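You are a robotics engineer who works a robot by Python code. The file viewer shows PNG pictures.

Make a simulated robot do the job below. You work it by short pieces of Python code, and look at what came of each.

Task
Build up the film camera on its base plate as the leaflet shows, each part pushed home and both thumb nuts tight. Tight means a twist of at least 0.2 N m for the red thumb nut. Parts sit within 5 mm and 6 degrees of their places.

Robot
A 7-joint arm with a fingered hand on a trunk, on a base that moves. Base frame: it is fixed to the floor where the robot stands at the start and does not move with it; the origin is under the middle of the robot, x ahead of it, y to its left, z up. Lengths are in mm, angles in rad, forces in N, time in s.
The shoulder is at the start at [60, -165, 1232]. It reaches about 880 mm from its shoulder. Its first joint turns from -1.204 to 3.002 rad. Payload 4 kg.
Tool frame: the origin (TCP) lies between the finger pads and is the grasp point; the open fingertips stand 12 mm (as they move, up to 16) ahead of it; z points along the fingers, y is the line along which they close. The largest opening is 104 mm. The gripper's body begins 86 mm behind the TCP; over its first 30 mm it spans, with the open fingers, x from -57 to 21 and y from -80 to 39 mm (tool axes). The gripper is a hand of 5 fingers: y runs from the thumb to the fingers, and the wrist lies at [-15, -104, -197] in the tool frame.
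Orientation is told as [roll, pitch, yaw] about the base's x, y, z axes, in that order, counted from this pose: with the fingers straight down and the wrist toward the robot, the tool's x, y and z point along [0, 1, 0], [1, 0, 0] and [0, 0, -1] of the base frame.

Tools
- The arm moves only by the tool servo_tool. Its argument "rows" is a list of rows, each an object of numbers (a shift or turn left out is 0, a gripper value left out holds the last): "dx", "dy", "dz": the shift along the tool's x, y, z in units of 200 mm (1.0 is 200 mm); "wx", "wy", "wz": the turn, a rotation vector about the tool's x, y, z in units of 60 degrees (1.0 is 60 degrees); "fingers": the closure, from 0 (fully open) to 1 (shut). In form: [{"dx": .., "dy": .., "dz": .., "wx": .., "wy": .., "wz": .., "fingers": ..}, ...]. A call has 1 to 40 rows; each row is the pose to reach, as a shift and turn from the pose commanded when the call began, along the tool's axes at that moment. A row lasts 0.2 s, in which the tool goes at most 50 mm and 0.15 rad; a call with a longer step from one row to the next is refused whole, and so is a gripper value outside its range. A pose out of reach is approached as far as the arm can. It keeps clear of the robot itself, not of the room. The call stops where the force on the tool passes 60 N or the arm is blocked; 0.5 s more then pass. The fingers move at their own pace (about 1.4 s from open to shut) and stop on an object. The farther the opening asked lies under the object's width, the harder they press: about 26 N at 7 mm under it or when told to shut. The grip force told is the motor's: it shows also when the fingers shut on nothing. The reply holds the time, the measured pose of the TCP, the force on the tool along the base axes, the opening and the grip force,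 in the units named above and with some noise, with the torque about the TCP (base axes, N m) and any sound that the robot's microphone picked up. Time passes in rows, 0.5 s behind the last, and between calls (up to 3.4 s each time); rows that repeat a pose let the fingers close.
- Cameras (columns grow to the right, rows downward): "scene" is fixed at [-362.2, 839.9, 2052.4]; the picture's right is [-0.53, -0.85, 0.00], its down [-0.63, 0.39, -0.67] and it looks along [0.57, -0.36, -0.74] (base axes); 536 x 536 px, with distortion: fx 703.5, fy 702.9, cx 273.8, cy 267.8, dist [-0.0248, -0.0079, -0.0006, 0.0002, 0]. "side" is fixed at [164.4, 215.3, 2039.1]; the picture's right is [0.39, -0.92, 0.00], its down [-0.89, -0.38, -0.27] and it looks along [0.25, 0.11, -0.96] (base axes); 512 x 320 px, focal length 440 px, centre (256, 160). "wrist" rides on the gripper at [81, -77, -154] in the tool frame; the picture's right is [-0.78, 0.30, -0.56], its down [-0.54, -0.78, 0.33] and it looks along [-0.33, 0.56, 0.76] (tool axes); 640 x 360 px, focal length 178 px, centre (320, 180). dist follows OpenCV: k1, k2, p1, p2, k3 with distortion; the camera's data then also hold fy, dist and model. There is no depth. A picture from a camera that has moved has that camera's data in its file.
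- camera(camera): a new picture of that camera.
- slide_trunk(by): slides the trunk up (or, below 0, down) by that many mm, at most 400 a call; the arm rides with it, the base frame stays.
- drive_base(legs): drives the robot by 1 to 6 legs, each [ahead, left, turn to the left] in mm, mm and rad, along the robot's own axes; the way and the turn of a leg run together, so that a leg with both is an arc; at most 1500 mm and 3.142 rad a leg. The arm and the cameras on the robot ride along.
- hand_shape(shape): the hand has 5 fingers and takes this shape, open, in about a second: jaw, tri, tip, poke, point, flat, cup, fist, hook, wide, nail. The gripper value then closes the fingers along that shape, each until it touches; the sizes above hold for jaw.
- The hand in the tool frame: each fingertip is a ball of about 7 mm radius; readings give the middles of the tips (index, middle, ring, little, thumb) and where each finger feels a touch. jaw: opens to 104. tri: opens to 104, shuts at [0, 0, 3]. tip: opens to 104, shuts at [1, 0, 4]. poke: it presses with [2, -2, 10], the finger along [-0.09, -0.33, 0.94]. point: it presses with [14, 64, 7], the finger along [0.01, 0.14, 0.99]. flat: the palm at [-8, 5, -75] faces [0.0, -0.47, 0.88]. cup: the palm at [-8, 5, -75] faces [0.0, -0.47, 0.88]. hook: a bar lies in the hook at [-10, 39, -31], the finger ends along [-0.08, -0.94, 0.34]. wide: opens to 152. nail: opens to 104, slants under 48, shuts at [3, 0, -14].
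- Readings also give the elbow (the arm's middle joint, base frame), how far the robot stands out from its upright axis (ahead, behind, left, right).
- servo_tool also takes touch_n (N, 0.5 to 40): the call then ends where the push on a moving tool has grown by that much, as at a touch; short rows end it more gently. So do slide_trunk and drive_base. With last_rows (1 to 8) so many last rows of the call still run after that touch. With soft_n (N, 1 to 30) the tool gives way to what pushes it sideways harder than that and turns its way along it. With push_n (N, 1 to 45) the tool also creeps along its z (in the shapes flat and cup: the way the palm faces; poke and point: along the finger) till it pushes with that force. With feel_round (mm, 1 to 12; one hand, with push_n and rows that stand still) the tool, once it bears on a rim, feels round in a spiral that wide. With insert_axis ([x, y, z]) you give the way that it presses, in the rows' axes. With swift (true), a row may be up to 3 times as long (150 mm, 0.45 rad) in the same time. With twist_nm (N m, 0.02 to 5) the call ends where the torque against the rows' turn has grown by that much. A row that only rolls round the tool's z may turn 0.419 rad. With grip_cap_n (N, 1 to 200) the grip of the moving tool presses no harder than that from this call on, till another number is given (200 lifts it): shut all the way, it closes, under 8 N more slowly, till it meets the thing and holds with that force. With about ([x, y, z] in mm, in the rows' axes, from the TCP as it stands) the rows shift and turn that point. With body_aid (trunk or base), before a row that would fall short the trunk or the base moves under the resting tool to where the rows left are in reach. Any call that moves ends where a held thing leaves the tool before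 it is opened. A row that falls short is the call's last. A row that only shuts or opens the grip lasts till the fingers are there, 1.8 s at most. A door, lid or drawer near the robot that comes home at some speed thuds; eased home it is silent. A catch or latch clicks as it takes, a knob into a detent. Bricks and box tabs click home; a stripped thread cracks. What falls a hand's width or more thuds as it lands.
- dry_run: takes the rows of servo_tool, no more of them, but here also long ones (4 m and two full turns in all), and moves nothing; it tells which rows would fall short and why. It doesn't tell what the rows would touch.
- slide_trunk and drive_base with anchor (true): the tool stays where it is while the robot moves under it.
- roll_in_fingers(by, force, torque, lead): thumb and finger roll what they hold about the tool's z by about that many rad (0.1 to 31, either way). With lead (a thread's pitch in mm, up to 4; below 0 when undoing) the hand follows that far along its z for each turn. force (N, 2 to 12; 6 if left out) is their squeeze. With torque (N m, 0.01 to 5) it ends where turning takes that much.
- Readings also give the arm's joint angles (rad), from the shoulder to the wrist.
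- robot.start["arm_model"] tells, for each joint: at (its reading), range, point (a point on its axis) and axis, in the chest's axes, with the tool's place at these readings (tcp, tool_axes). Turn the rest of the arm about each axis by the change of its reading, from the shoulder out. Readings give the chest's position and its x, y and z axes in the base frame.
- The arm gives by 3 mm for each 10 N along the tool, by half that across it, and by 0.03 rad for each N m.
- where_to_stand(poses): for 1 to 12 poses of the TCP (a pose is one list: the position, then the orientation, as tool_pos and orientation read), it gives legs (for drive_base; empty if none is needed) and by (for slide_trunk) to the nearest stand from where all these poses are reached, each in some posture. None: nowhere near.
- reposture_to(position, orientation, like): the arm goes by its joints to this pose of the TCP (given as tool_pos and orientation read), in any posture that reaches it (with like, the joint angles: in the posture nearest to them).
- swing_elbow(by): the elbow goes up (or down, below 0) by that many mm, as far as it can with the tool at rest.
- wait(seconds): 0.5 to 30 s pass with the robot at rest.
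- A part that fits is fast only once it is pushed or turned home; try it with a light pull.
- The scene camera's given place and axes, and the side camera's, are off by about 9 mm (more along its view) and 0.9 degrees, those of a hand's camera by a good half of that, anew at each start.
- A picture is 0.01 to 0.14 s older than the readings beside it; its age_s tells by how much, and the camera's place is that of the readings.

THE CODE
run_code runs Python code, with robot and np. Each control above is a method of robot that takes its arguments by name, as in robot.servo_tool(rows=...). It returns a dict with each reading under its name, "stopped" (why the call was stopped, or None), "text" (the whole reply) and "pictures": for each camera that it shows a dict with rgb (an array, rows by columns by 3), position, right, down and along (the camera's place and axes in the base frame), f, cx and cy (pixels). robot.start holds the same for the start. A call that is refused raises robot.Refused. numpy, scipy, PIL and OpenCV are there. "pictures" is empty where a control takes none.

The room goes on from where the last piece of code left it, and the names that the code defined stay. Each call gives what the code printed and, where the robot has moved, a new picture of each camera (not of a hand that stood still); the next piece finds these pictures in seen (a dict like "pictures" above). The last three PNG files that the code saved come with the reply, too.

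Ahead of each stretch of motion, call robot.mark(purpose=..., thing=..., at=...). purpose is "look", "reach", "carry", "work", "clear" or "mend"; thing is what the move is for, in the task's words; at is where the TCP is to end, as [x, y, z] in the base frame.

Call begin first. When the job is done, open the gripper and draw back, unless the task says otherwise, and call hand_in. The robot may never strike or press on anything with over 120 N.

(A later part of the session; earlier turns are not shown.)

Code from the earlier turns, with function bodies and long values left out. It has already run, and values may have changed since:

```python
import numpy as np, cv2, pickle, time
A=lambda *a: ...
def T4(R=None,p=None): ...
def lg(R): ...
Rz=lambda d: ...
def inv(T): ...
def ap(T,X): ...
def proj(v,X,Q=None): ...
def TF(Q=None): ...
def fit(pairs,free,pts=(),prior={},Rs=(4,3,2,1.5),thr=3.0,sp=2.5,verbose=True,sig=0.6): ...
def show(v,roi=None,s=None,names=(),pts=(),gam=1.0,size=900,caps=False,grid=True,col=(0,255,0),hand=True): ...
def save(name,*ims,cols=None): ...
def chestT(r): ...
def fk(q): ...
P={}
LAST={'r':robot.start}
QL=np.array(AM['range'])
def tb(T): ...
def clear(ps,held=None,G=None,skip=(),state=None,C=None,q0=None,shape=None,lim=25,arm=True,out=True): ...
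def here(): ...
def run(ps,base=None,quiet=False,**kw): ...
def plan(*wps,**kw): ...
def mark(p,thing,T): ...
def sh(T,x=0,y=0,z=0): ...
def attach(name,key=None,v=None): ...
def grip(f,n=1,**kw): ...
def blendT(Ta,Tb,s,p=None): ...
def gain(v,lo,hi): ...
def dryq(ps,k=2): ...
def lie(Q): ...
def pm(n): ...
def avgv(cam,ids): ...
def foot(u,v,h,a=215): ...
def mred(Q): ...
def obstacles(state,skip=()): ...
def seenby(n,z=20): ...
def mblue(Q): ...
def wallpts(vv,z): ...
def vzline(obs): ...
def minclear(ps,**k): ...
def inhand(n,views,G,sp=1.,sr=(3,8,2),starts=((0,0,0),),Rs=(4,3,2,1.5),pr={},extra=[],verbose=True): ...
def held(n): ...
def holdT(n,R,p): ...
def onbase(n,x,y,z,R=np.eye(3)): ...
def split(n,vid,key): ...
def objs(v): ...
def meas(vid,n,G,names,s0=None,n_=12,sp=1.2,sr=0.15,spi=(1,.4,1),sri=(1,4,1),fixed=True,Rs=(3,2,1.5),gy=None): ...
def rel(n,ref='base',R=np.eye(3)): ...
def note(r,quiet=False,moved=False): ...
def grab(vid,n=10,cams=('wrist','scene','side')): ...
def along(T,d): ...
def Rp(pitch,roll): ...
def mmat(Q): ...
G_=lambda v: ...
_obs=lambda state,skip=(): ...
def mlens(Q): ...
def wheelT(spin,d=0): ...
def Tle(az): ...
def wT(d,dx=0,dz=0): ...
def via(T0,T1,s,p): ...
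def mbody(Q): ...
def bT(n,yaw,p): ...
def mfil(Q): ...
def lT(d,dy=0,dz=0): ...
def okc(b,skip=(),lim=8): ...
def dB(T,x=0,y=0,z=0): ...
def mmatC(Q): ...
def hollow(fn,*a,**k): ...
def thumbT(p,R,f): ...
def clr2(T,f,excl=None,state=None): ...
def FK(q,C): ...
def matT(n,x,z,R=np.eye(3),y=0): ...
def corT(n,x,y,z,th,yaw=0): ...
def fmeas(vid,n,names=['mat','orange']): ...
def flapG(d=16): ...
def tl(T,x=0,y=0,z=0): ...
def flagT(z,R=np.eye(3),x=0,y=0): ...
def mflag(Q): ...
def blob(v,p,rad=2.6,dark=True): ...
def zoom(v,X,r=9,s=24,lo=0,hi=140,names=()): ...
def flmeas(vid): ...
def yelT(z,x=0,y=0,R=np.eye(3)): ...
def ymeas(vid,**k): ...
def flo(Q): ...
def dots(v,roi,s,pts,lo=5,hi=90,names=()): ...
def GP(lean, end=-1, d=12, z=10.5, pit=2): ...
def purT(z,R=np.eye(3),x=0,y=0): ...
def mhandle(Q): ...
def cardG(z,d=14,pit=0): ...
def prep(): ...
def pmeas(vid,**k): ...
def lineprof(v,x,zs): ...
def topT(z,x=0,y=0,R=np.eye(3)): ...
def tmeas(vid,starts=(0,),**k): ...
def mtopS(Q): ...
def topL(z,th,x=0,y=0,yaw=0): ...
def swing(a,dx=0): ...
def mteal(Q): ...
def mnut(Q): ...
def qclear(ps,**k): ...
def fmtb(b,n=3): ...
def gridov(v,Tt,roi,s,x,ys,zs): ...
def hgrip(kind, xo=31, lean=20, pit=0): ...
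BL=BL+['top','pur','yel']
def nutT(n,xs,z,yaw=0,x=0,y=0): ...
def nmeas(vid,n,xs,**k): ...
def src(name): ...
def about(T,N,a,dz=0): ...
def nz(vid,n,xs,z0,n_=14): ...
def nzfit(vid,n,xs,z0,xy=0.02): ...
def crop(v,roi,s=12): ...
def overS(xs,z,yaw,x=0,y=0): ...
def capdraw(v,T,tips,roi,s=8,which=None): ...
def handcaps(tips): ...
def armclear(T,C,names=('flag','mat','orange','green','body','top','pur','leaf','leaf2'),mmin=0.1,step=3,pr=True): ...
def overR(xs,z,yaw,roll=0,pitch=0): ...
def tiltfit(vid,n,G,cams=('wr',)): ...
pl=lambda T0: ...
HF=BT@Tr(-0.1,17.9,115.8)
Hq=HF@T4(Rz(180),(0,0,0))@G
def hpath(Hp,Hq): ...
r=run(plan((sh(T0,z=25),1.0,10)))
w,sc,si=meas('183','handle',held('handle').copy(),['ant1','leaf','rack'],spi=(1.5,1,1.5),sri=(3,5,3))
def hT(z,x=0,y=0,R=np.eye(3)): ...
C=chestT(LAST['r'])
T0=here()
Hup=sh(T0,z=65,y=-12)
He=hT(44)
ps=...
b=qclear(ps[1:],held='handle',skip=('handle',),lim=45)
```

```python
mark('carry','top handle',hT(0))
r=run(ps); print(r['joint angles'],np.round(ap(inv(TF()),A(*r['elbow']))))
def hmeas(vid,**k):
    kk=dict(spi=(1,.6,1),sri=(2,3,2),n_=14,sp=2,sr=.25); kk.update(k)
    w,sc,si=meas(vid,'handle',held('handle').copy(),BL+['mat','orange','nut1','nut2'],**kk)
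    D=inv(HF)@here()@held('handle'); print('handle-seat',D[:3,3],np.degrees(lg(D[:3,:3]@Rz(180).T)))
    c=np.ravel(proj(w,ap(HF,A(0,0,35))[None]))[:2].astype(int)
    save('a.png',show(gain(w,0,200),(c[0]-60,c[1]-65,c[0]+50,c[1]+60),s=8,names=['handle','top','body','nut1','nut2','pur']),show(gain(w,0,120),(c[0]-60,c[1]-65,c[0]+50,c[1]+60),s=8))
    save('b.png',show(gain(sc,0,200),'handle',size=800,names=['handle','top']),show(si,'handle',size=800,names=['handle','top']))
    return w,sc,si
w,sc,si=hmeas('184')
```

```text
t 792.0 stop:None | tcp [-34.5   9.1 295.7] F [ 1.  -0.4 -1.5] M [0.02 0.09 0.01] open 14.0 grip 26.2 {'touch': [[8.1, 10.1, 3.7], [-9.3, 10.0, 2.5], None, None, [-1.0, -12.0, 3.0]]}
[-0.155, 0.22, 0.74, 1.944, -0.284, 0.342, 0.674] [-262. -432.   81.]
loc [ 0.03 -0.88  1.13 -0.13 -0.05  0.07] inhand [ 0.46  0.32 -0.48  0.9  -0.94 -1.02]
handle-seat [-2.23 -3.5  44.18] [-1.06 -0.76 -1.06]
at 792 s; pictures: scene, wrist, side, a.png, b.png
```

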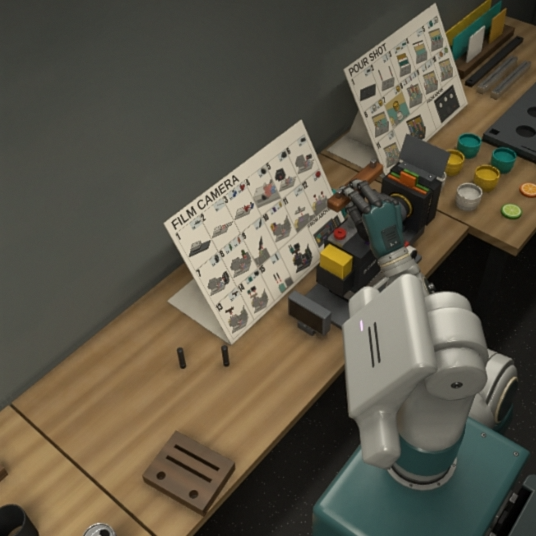

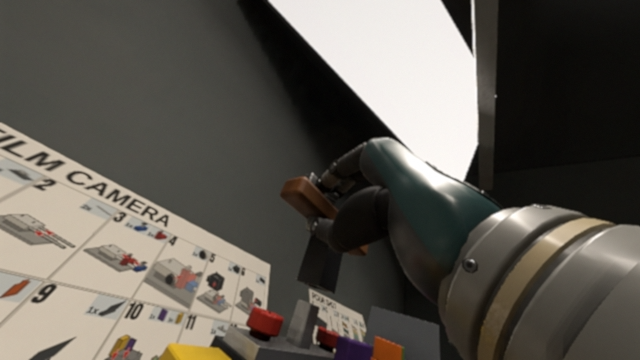

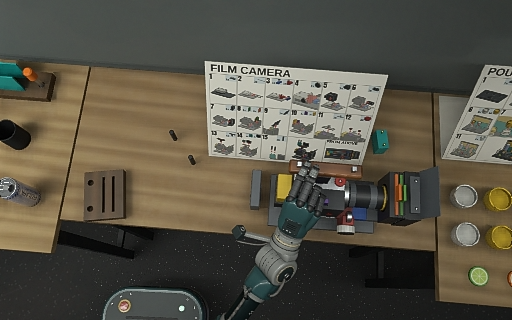

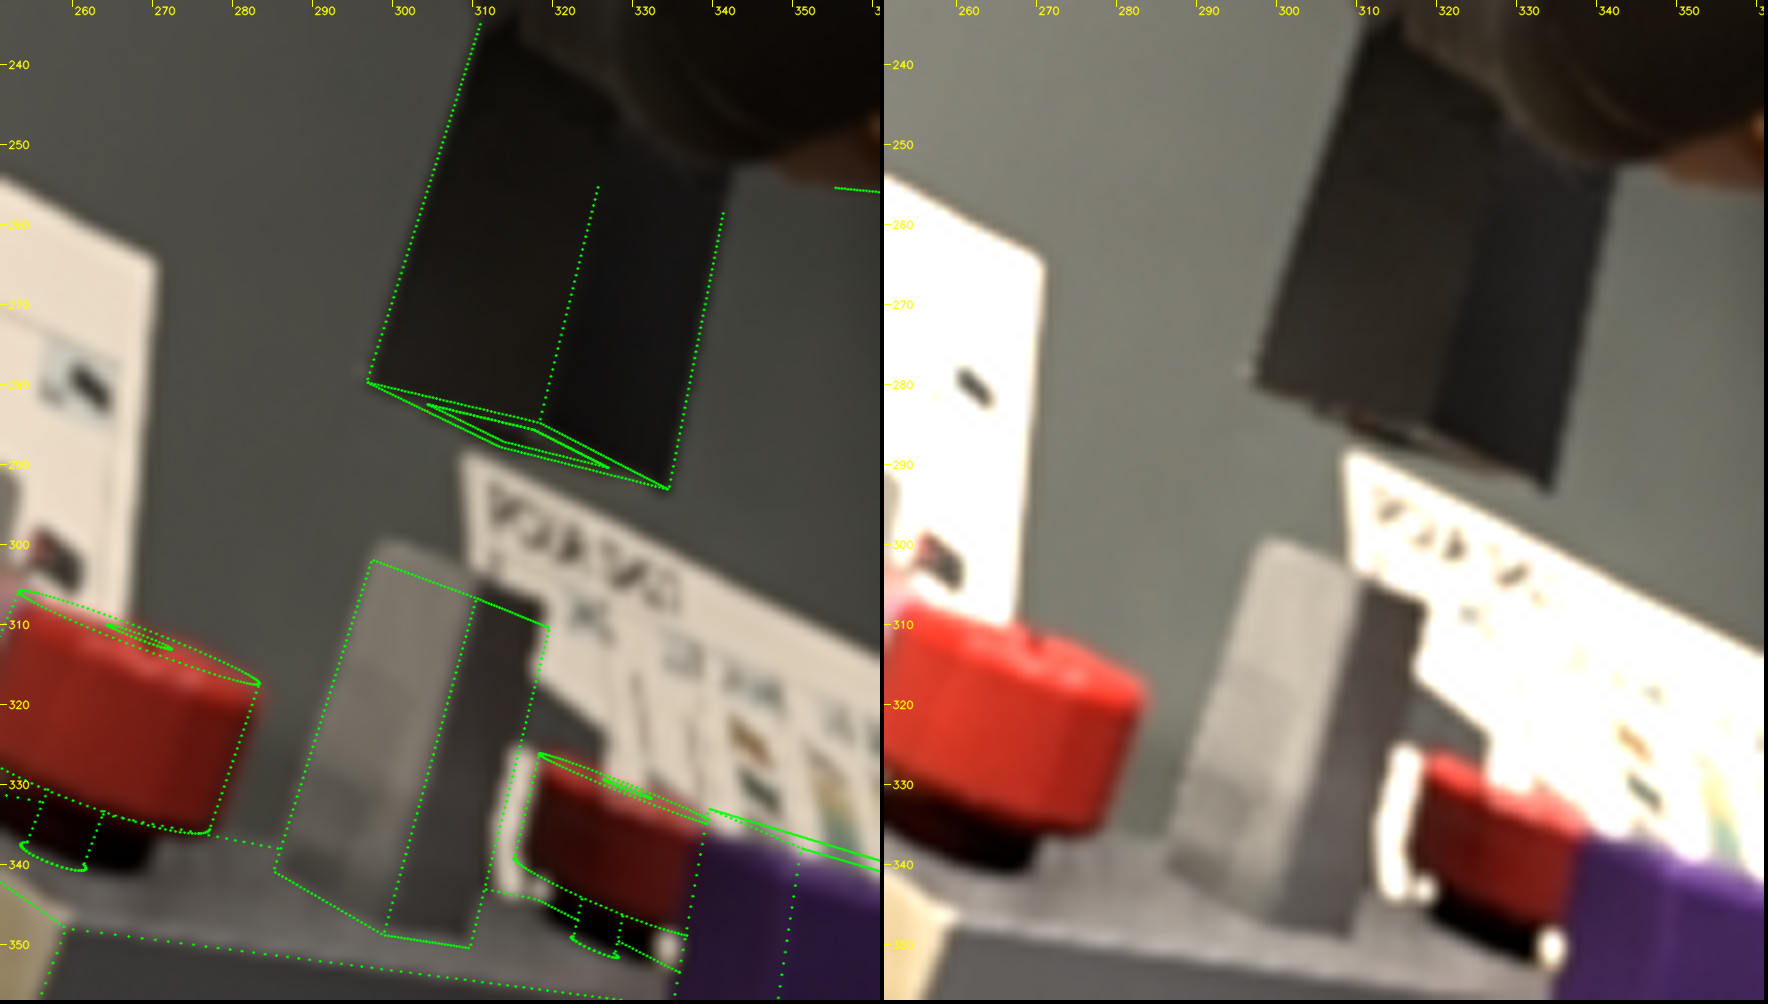

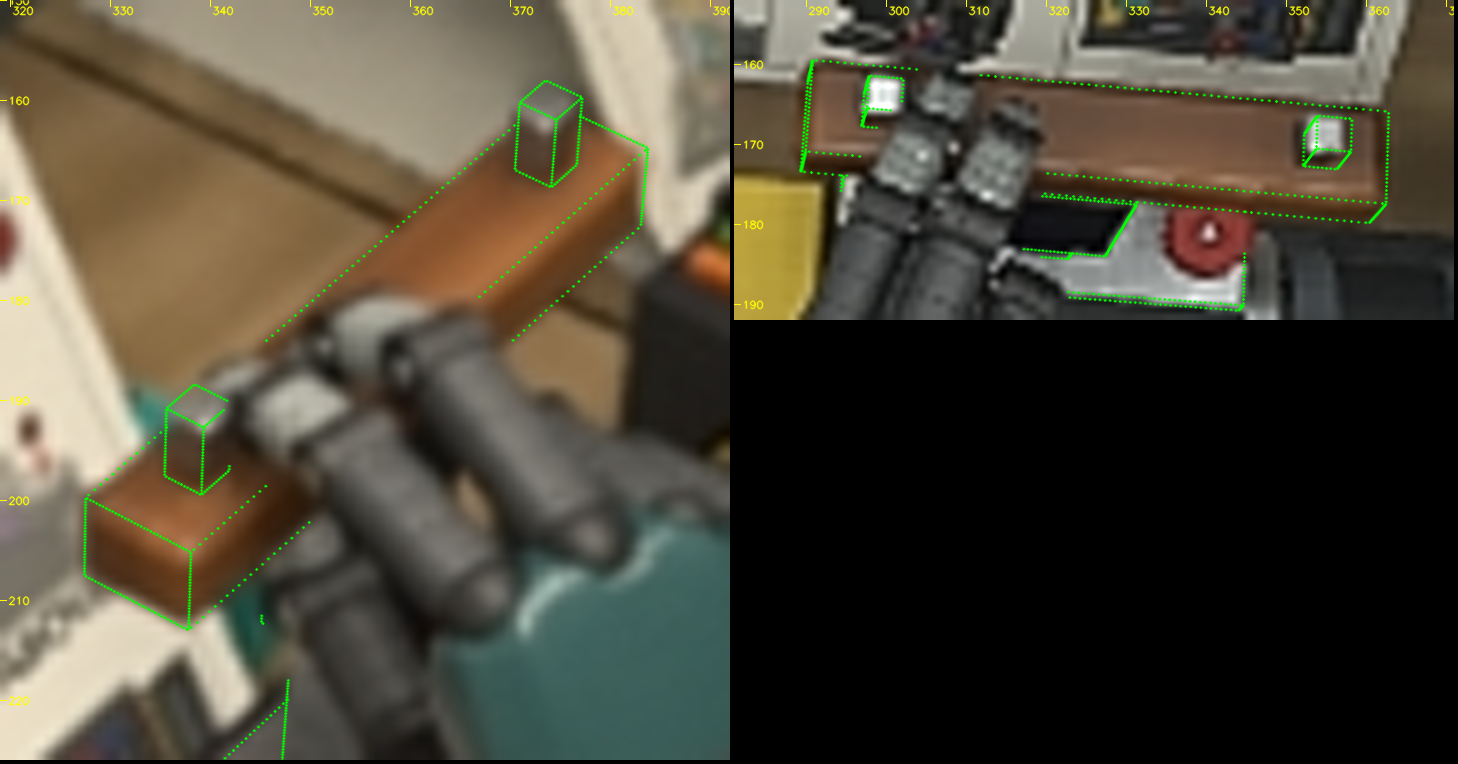

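```python
pr={'tp.ph':(36.8,2)}; P['tp.ph']=36.8
fit([(w,['top'])],list(pr),prior=pr,Rs=(2,1.5,1.2),verbose=False); print(P['tp.ph'])
r=run(plan((hT(35),1.0,5)))
w,sc,si=hmeas('185',sri=(1,1,1),spi=(.6,.4,.6))
```

```text
36.93503617892065
t 793.3 stop:None | tcp [-30.3  11.9 285.1] F [-0.7  0.3 -1. ] M [0.01 0.05 0.04] open 14.0 grip 26.1 {'touch': [[7.6, 10.0, 4.0], [-10.5, 10.0, 3.1], None, None, [-1.1, -12.2, 3.4]]}
loc [ 0.38 -1.06  1.09 -0.1   0.03  0.1 ] inhand [ 0.21 -0.05 -0.02 -0.45 -0.24  0.85]
handle-seat [-0.39  0.61 33.67] [ 0.63  0.44 -0.42]
at 793 s; pictures: scene, wrist, side, a.png, b.png
```

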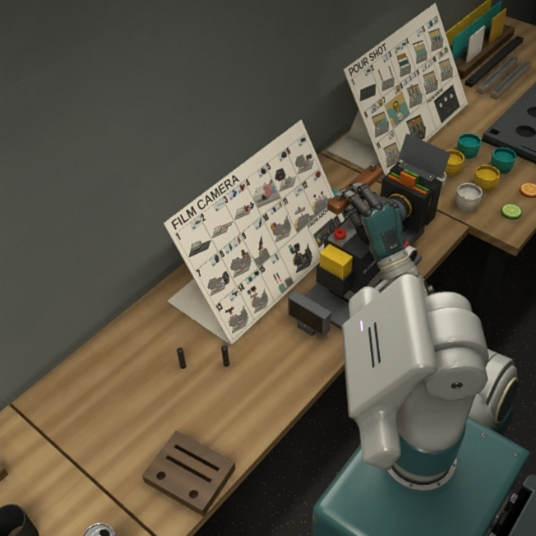

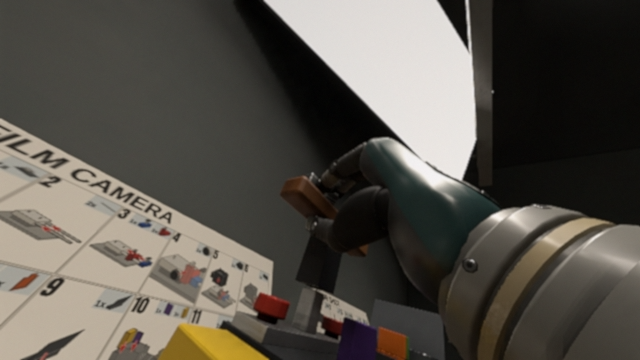

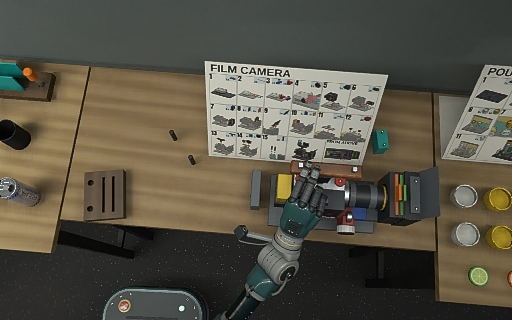

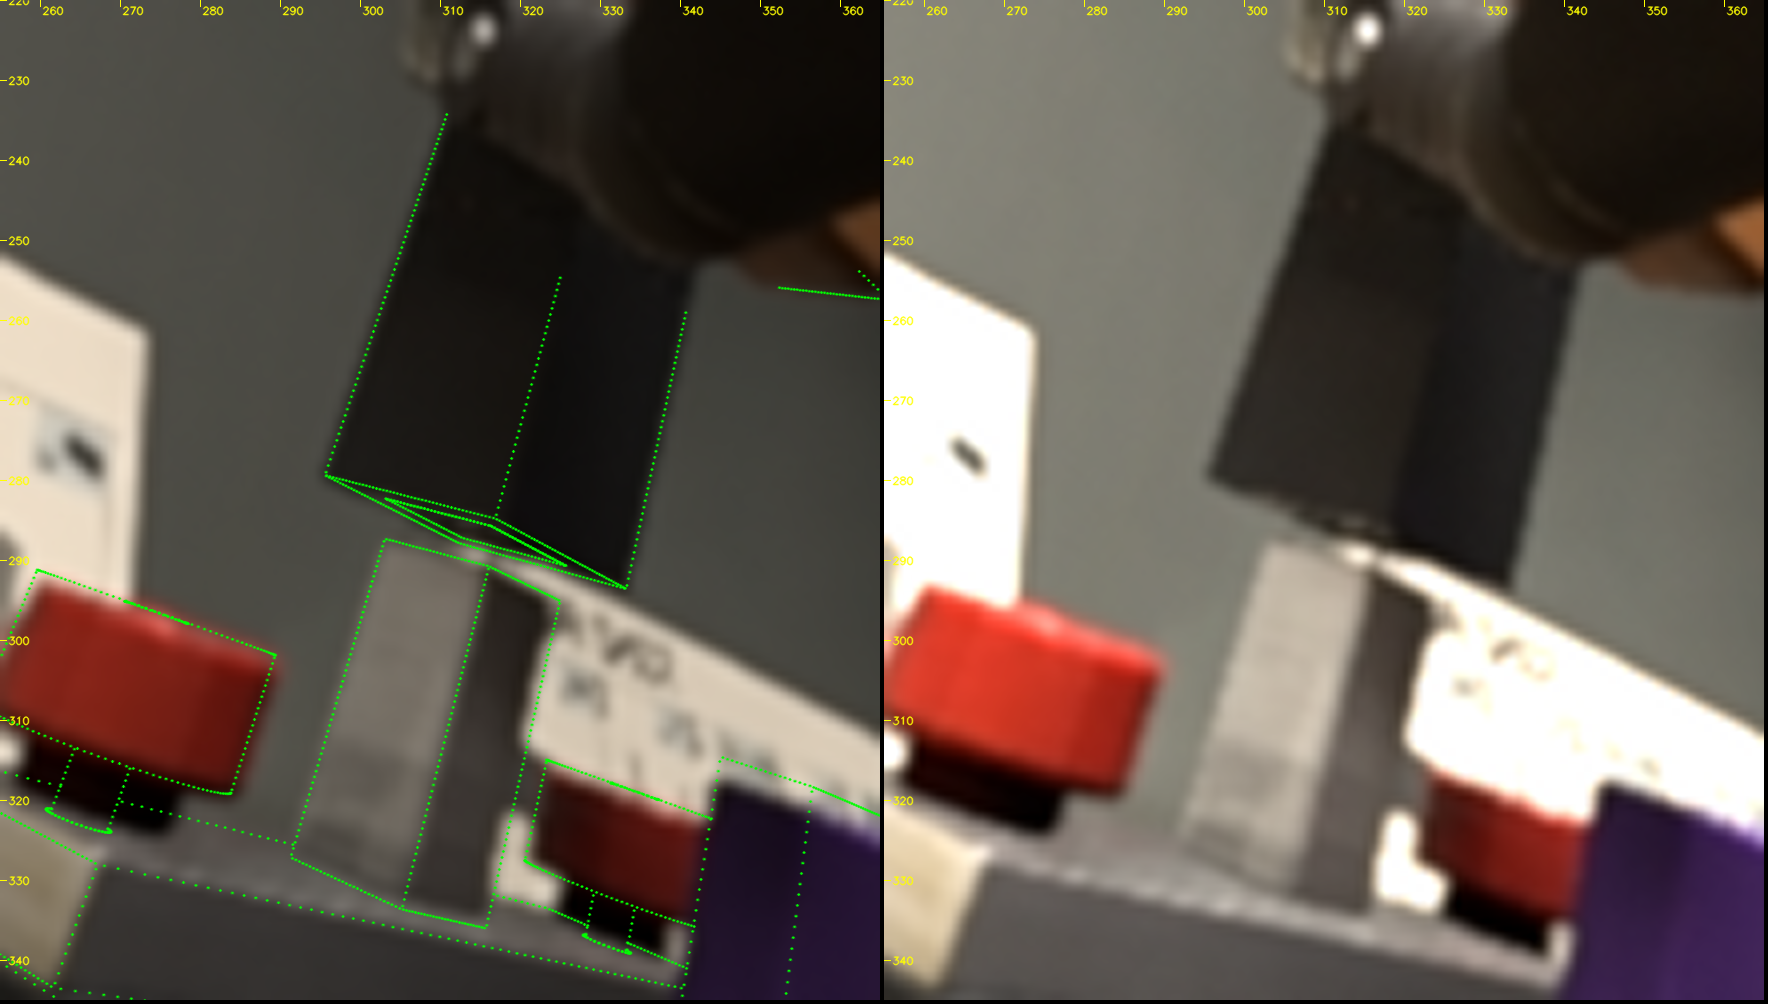

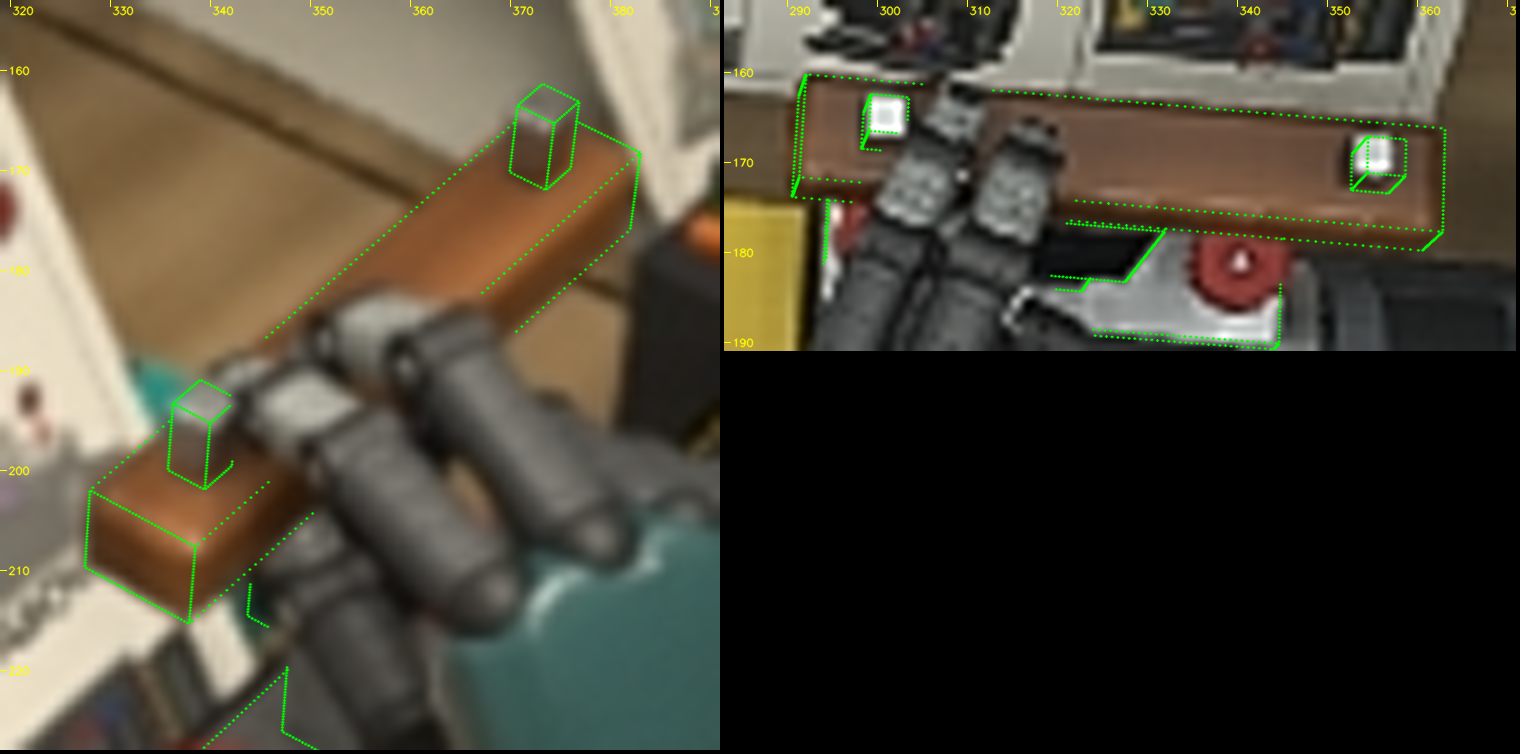

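```python
ps=[(hT(z),1.0) for z in [32.5,31,29.5,28,26.5,24,21,17,13,9,6,3.5,1.5,0,-1]]
mark('carry','top handle',hT(0))
r=run(ps,touch_n=3)
w,sc,si=hmeas('186',sri=(1.5,1.5,1.5),spi=(.6,.4,.6))
```

```text
t 795.0 stop:stopped in row 6: the force on the tool changed by as much as was asked; the commanded pose now lies on the row's line, as far along as the tool got | tcp [-31.4  13.7 281.2] F [-0.9 -0.   1.2] M [-0.03  0.02  0.  ] open 13.4 grip 26.1 {'touch': [[7.8, 10.6, 4.1], [-6.7, 9.3, 4.1], None, None, [-1.6, -11.5, 1.9]], 'stopped in row 6': "the force on the tool changed by as much as was asked; the commanded pose now lies on the row's line, as far along as the tool got"}
loc [-0.29 -1.22  0.49 -0.   -0.08  0.15] inhand [ 0.14  0.14  0.2   0.91  1.44 -3.05]
handle-seat [ 2.35  0.17 31.35] [-1.72 -2.35  1.47]
at 795 s; pictures: scene, wrist, side, a.png, b.png
```

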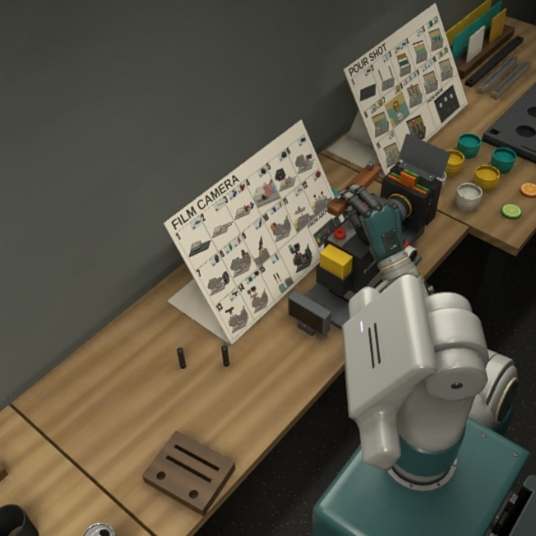

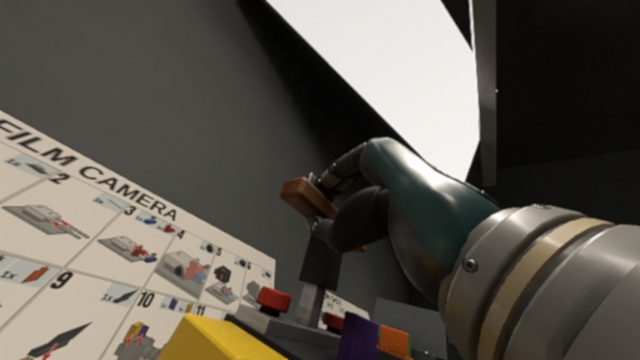

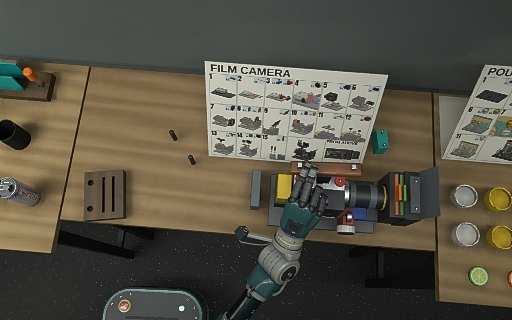

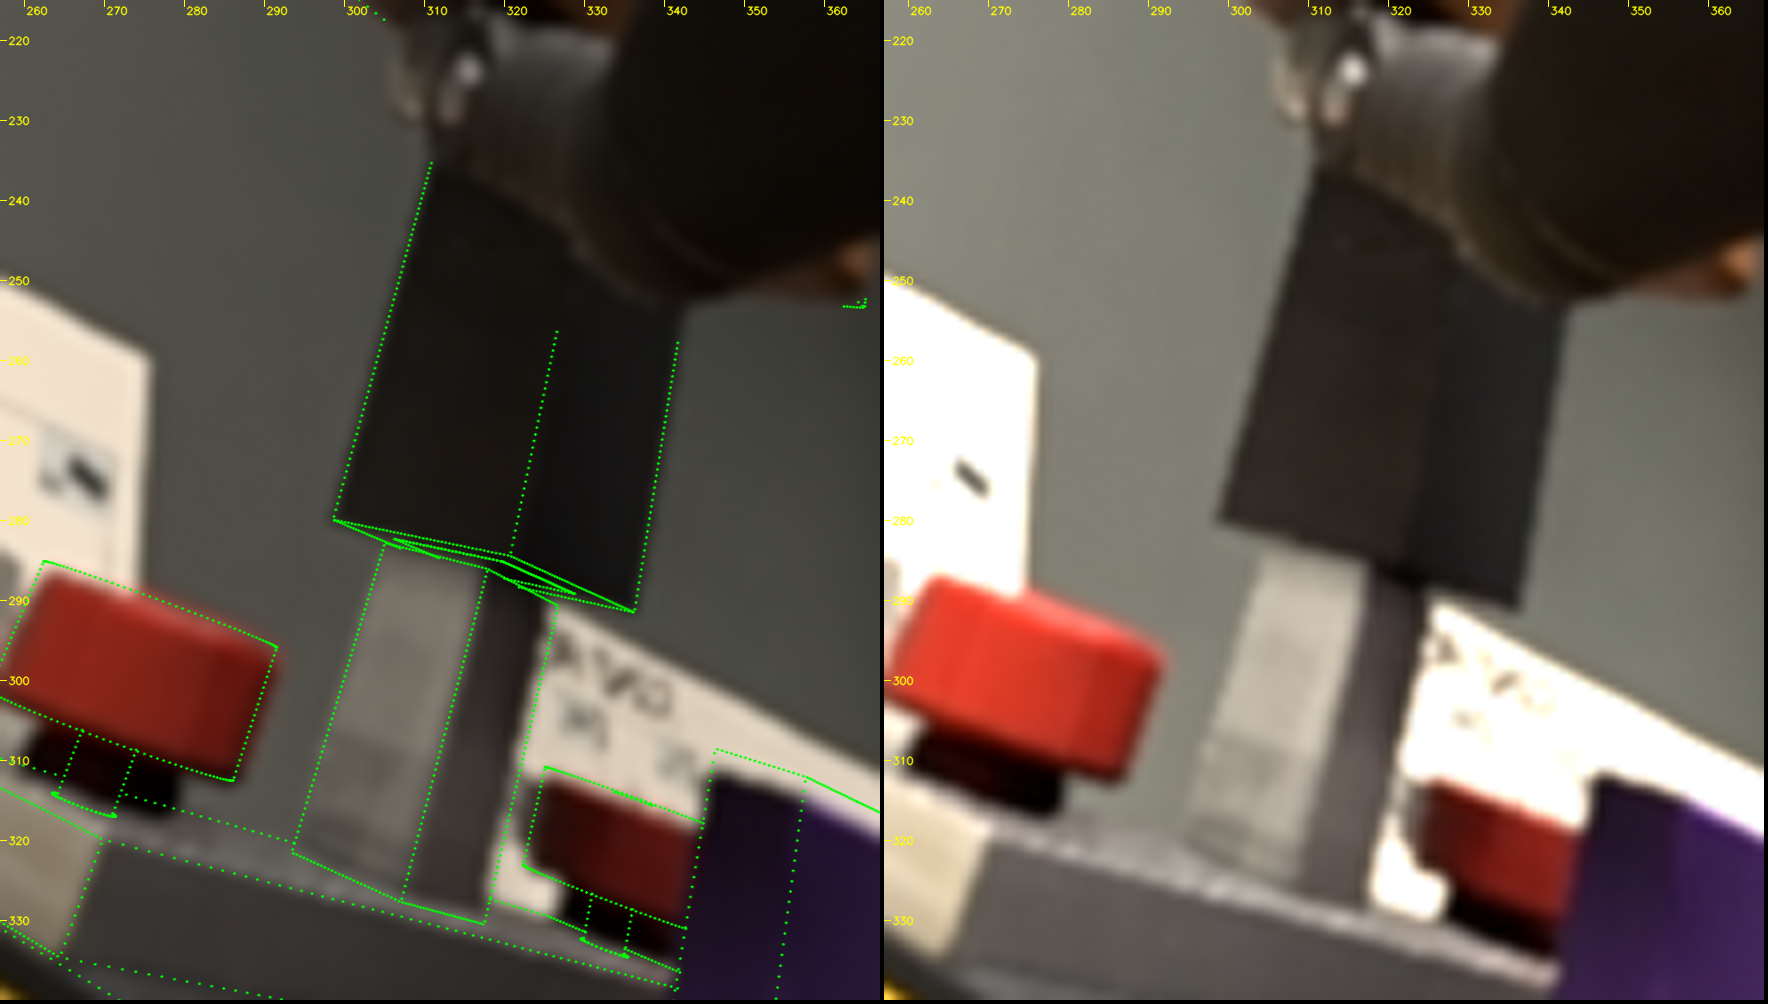

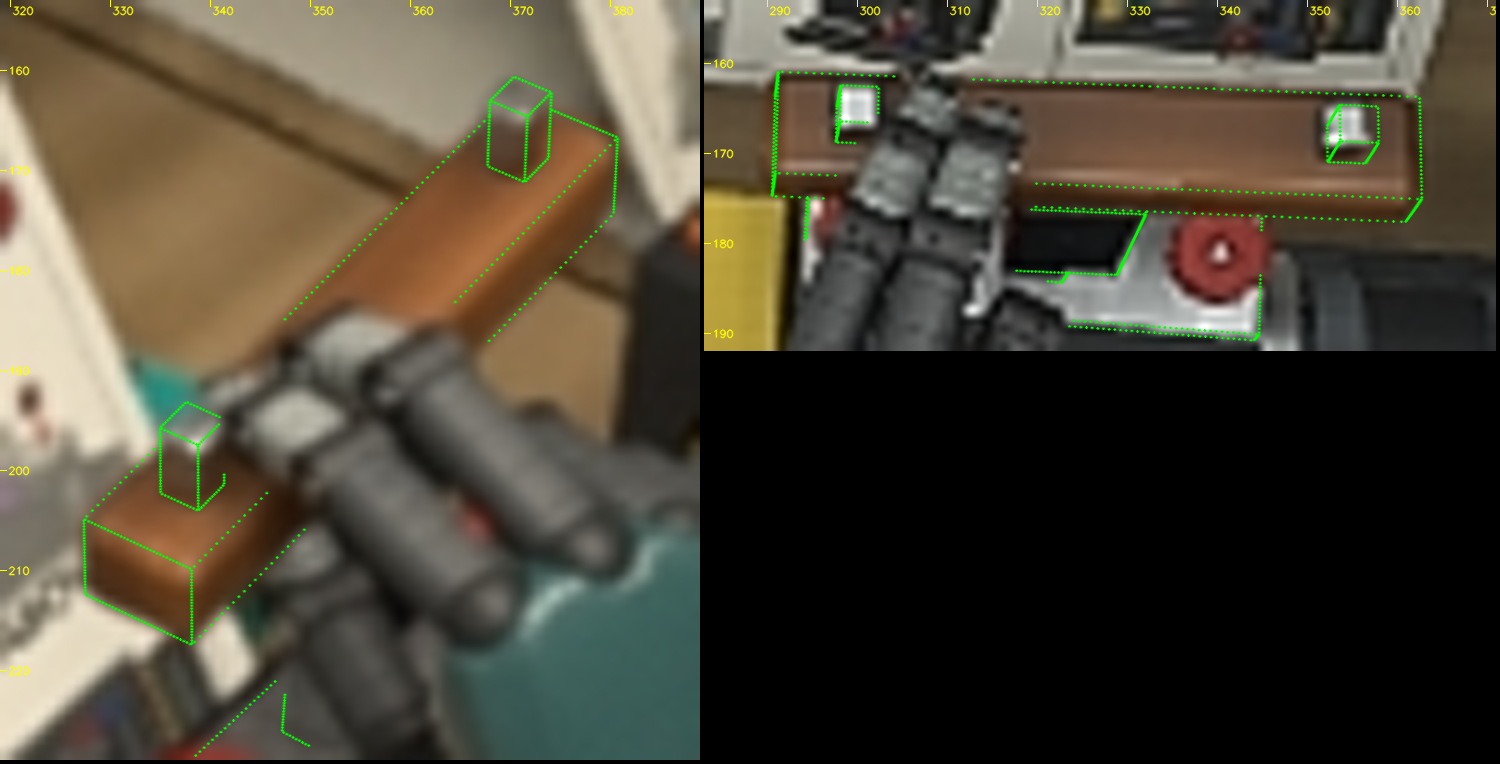

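```python
mark('mend','top handle',hT(33.5))
T0=here()
r=run([(sh(T0,z=1.5),1.0),(sh(T0,z=2.5),1.0),(sh(T0,z=2.5,x=-0.3),1.0)])
w,sc,si=hmeas('187',sri=(1.5,1.5,1.5),spi=(.6,.4,.6))
print(r['fingertips'])
```

```text
t 795.6 stop:None | tcp [-30.8  12.5 282.4] F [ 0.6 -0.7 -0.6] M [-0.03  0.06  0.01] open 13.4 grip 26.4 {'touch': [[8.2, 10.3, 3.4], [-7.3, 9.5, 2.9], None, None, [-0.6, -12.0, 2.2]]}
loc [-0.54 -0.59  1.09 -0.02 -0.07  0.08] inhand [ 0.38 -0.01 -0.05  0.04  0.07  0.66]
handle-seat [ 1.81  0.44 32.97] [-1.58 -1.7   1.54]
[[8.4, 13.3, 3.5], [-6.6, 14.2, 3.7], [-24.8, -3.9, -64.6], [-37.0, -4.6, -70.3], [-1.2, -16.9, 2.0]]
at 796 s; pictures: scene, wrist, side, a.png, b.png
```

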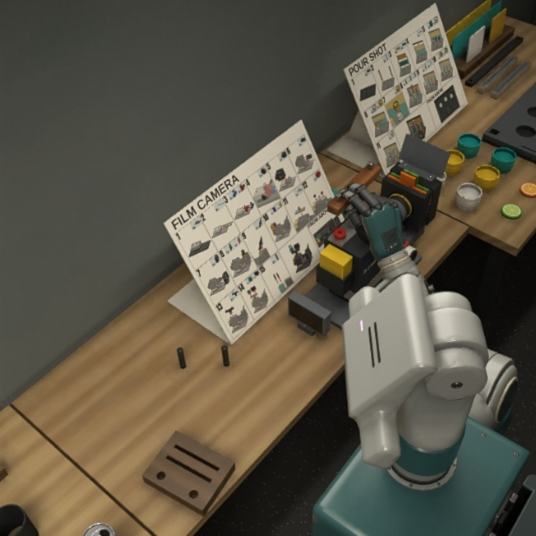

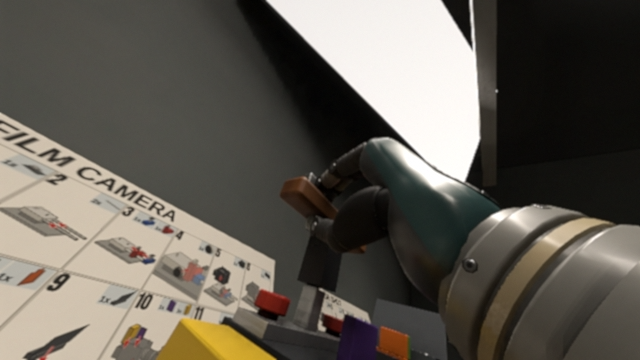

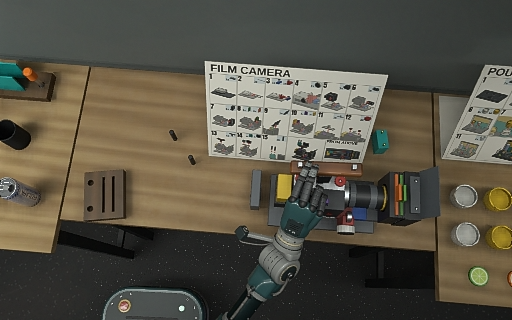

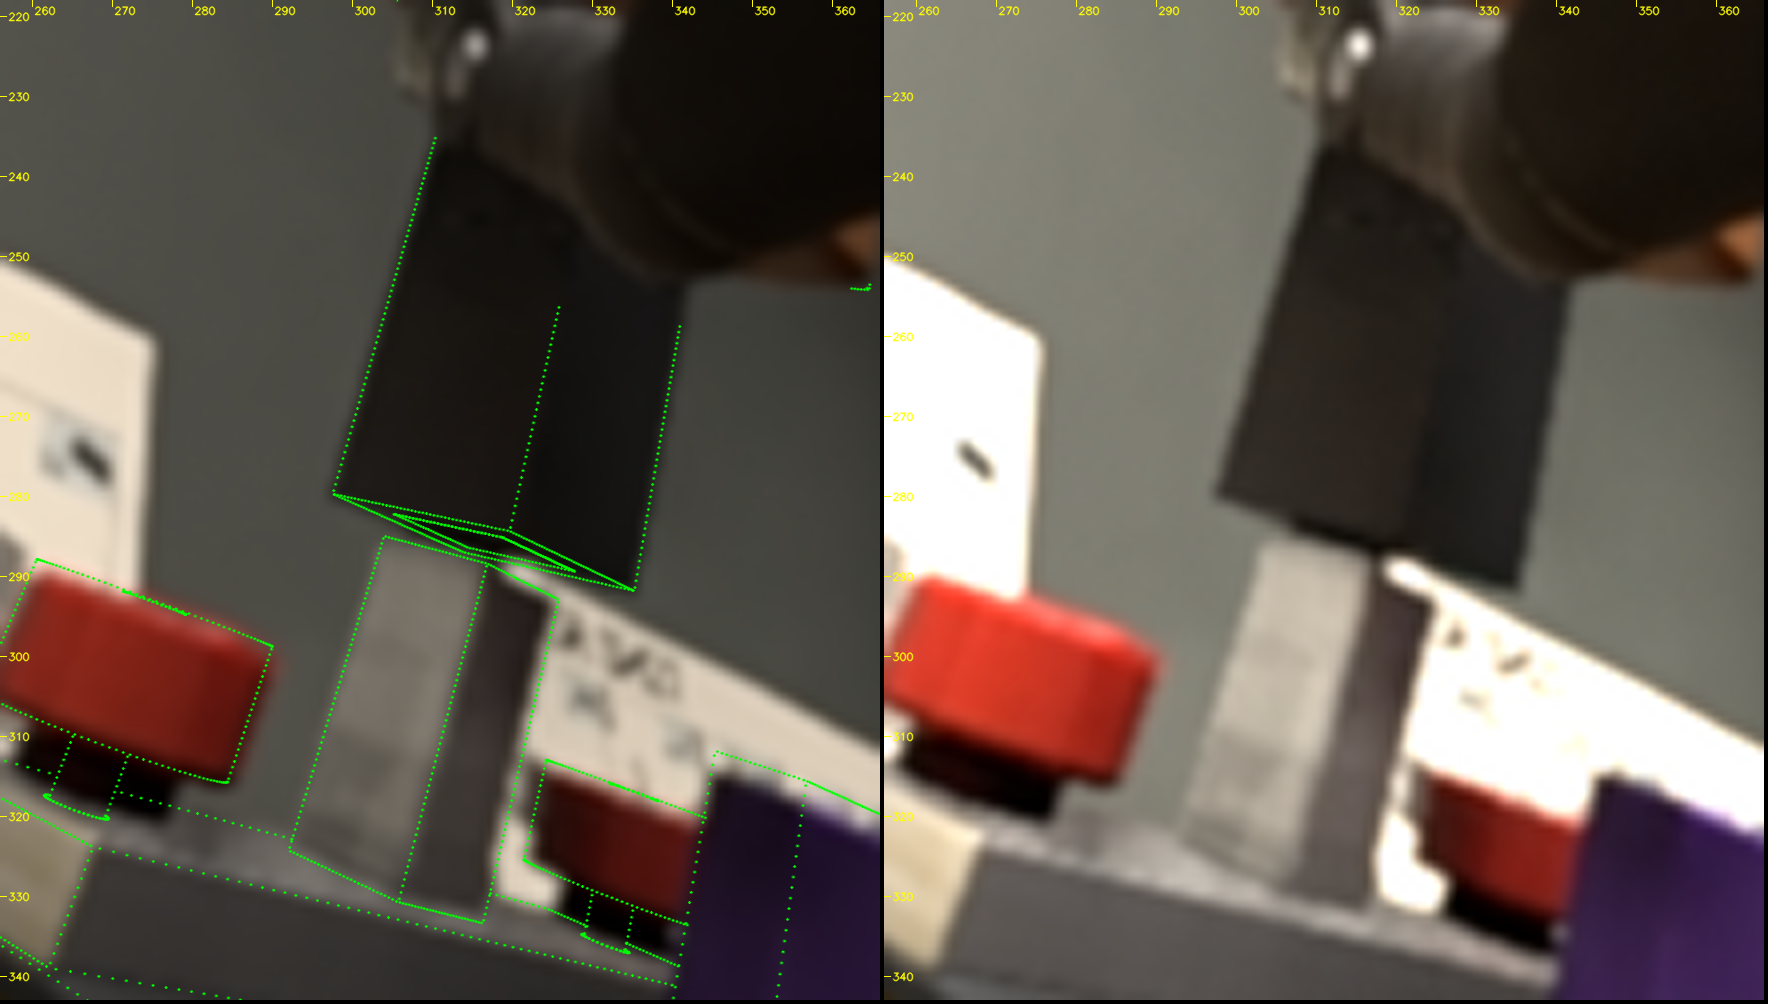

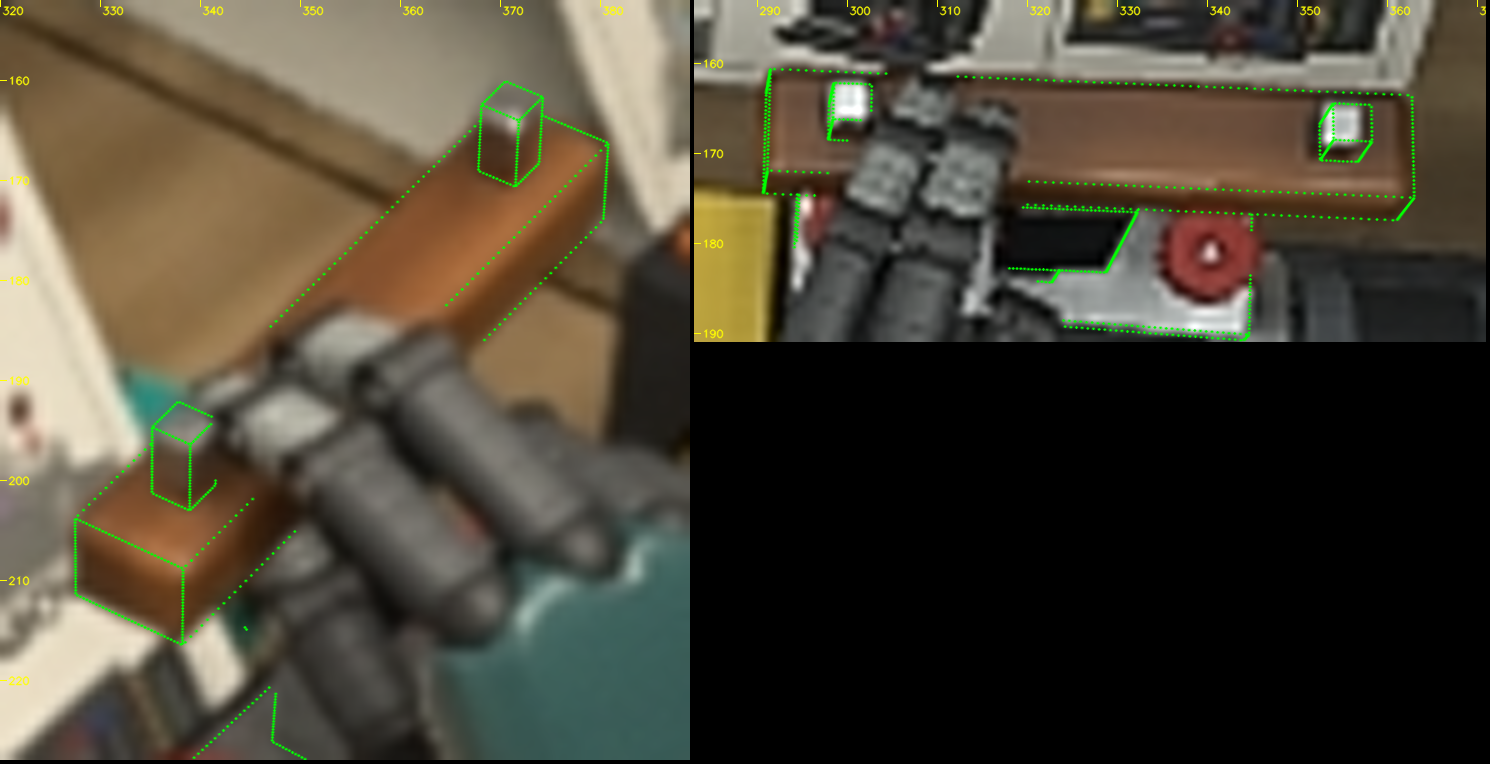

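```python
T1=hT(32.3)
r=run([(blendT(here(),T1,s),1.0) for s in (0.4,0.8,1.0)])
w,sc,si=hmeas('188',sri=(1,1,1),spi=(.6,.4,.6),n_=20)
```

```text
t 796.5 stop:None | tcp [-29.7  10.9 284.7] F [-0.2 -0.7 -0.7] M [ 0.   -0.03 -0.03] open 13.6 grip 26.3 {'touch': [[8.0, 10.1, 3.4], [-9.9, 9.2, 3.2], None, None, [-0.3, -11.7, 2.8]]}
loc [ 0.15 -1.03  0.95 -0.05 -0.04  0.07] inhand [-0.36 -0.07  0.03 -0.3  -0.67  3.36]
handle-seat [-3.18  0.9  31.9 ] [ 1.35  2.98 -0.19]
at 797 s; pictures: scene, wrist, side, a.png, b.png
```

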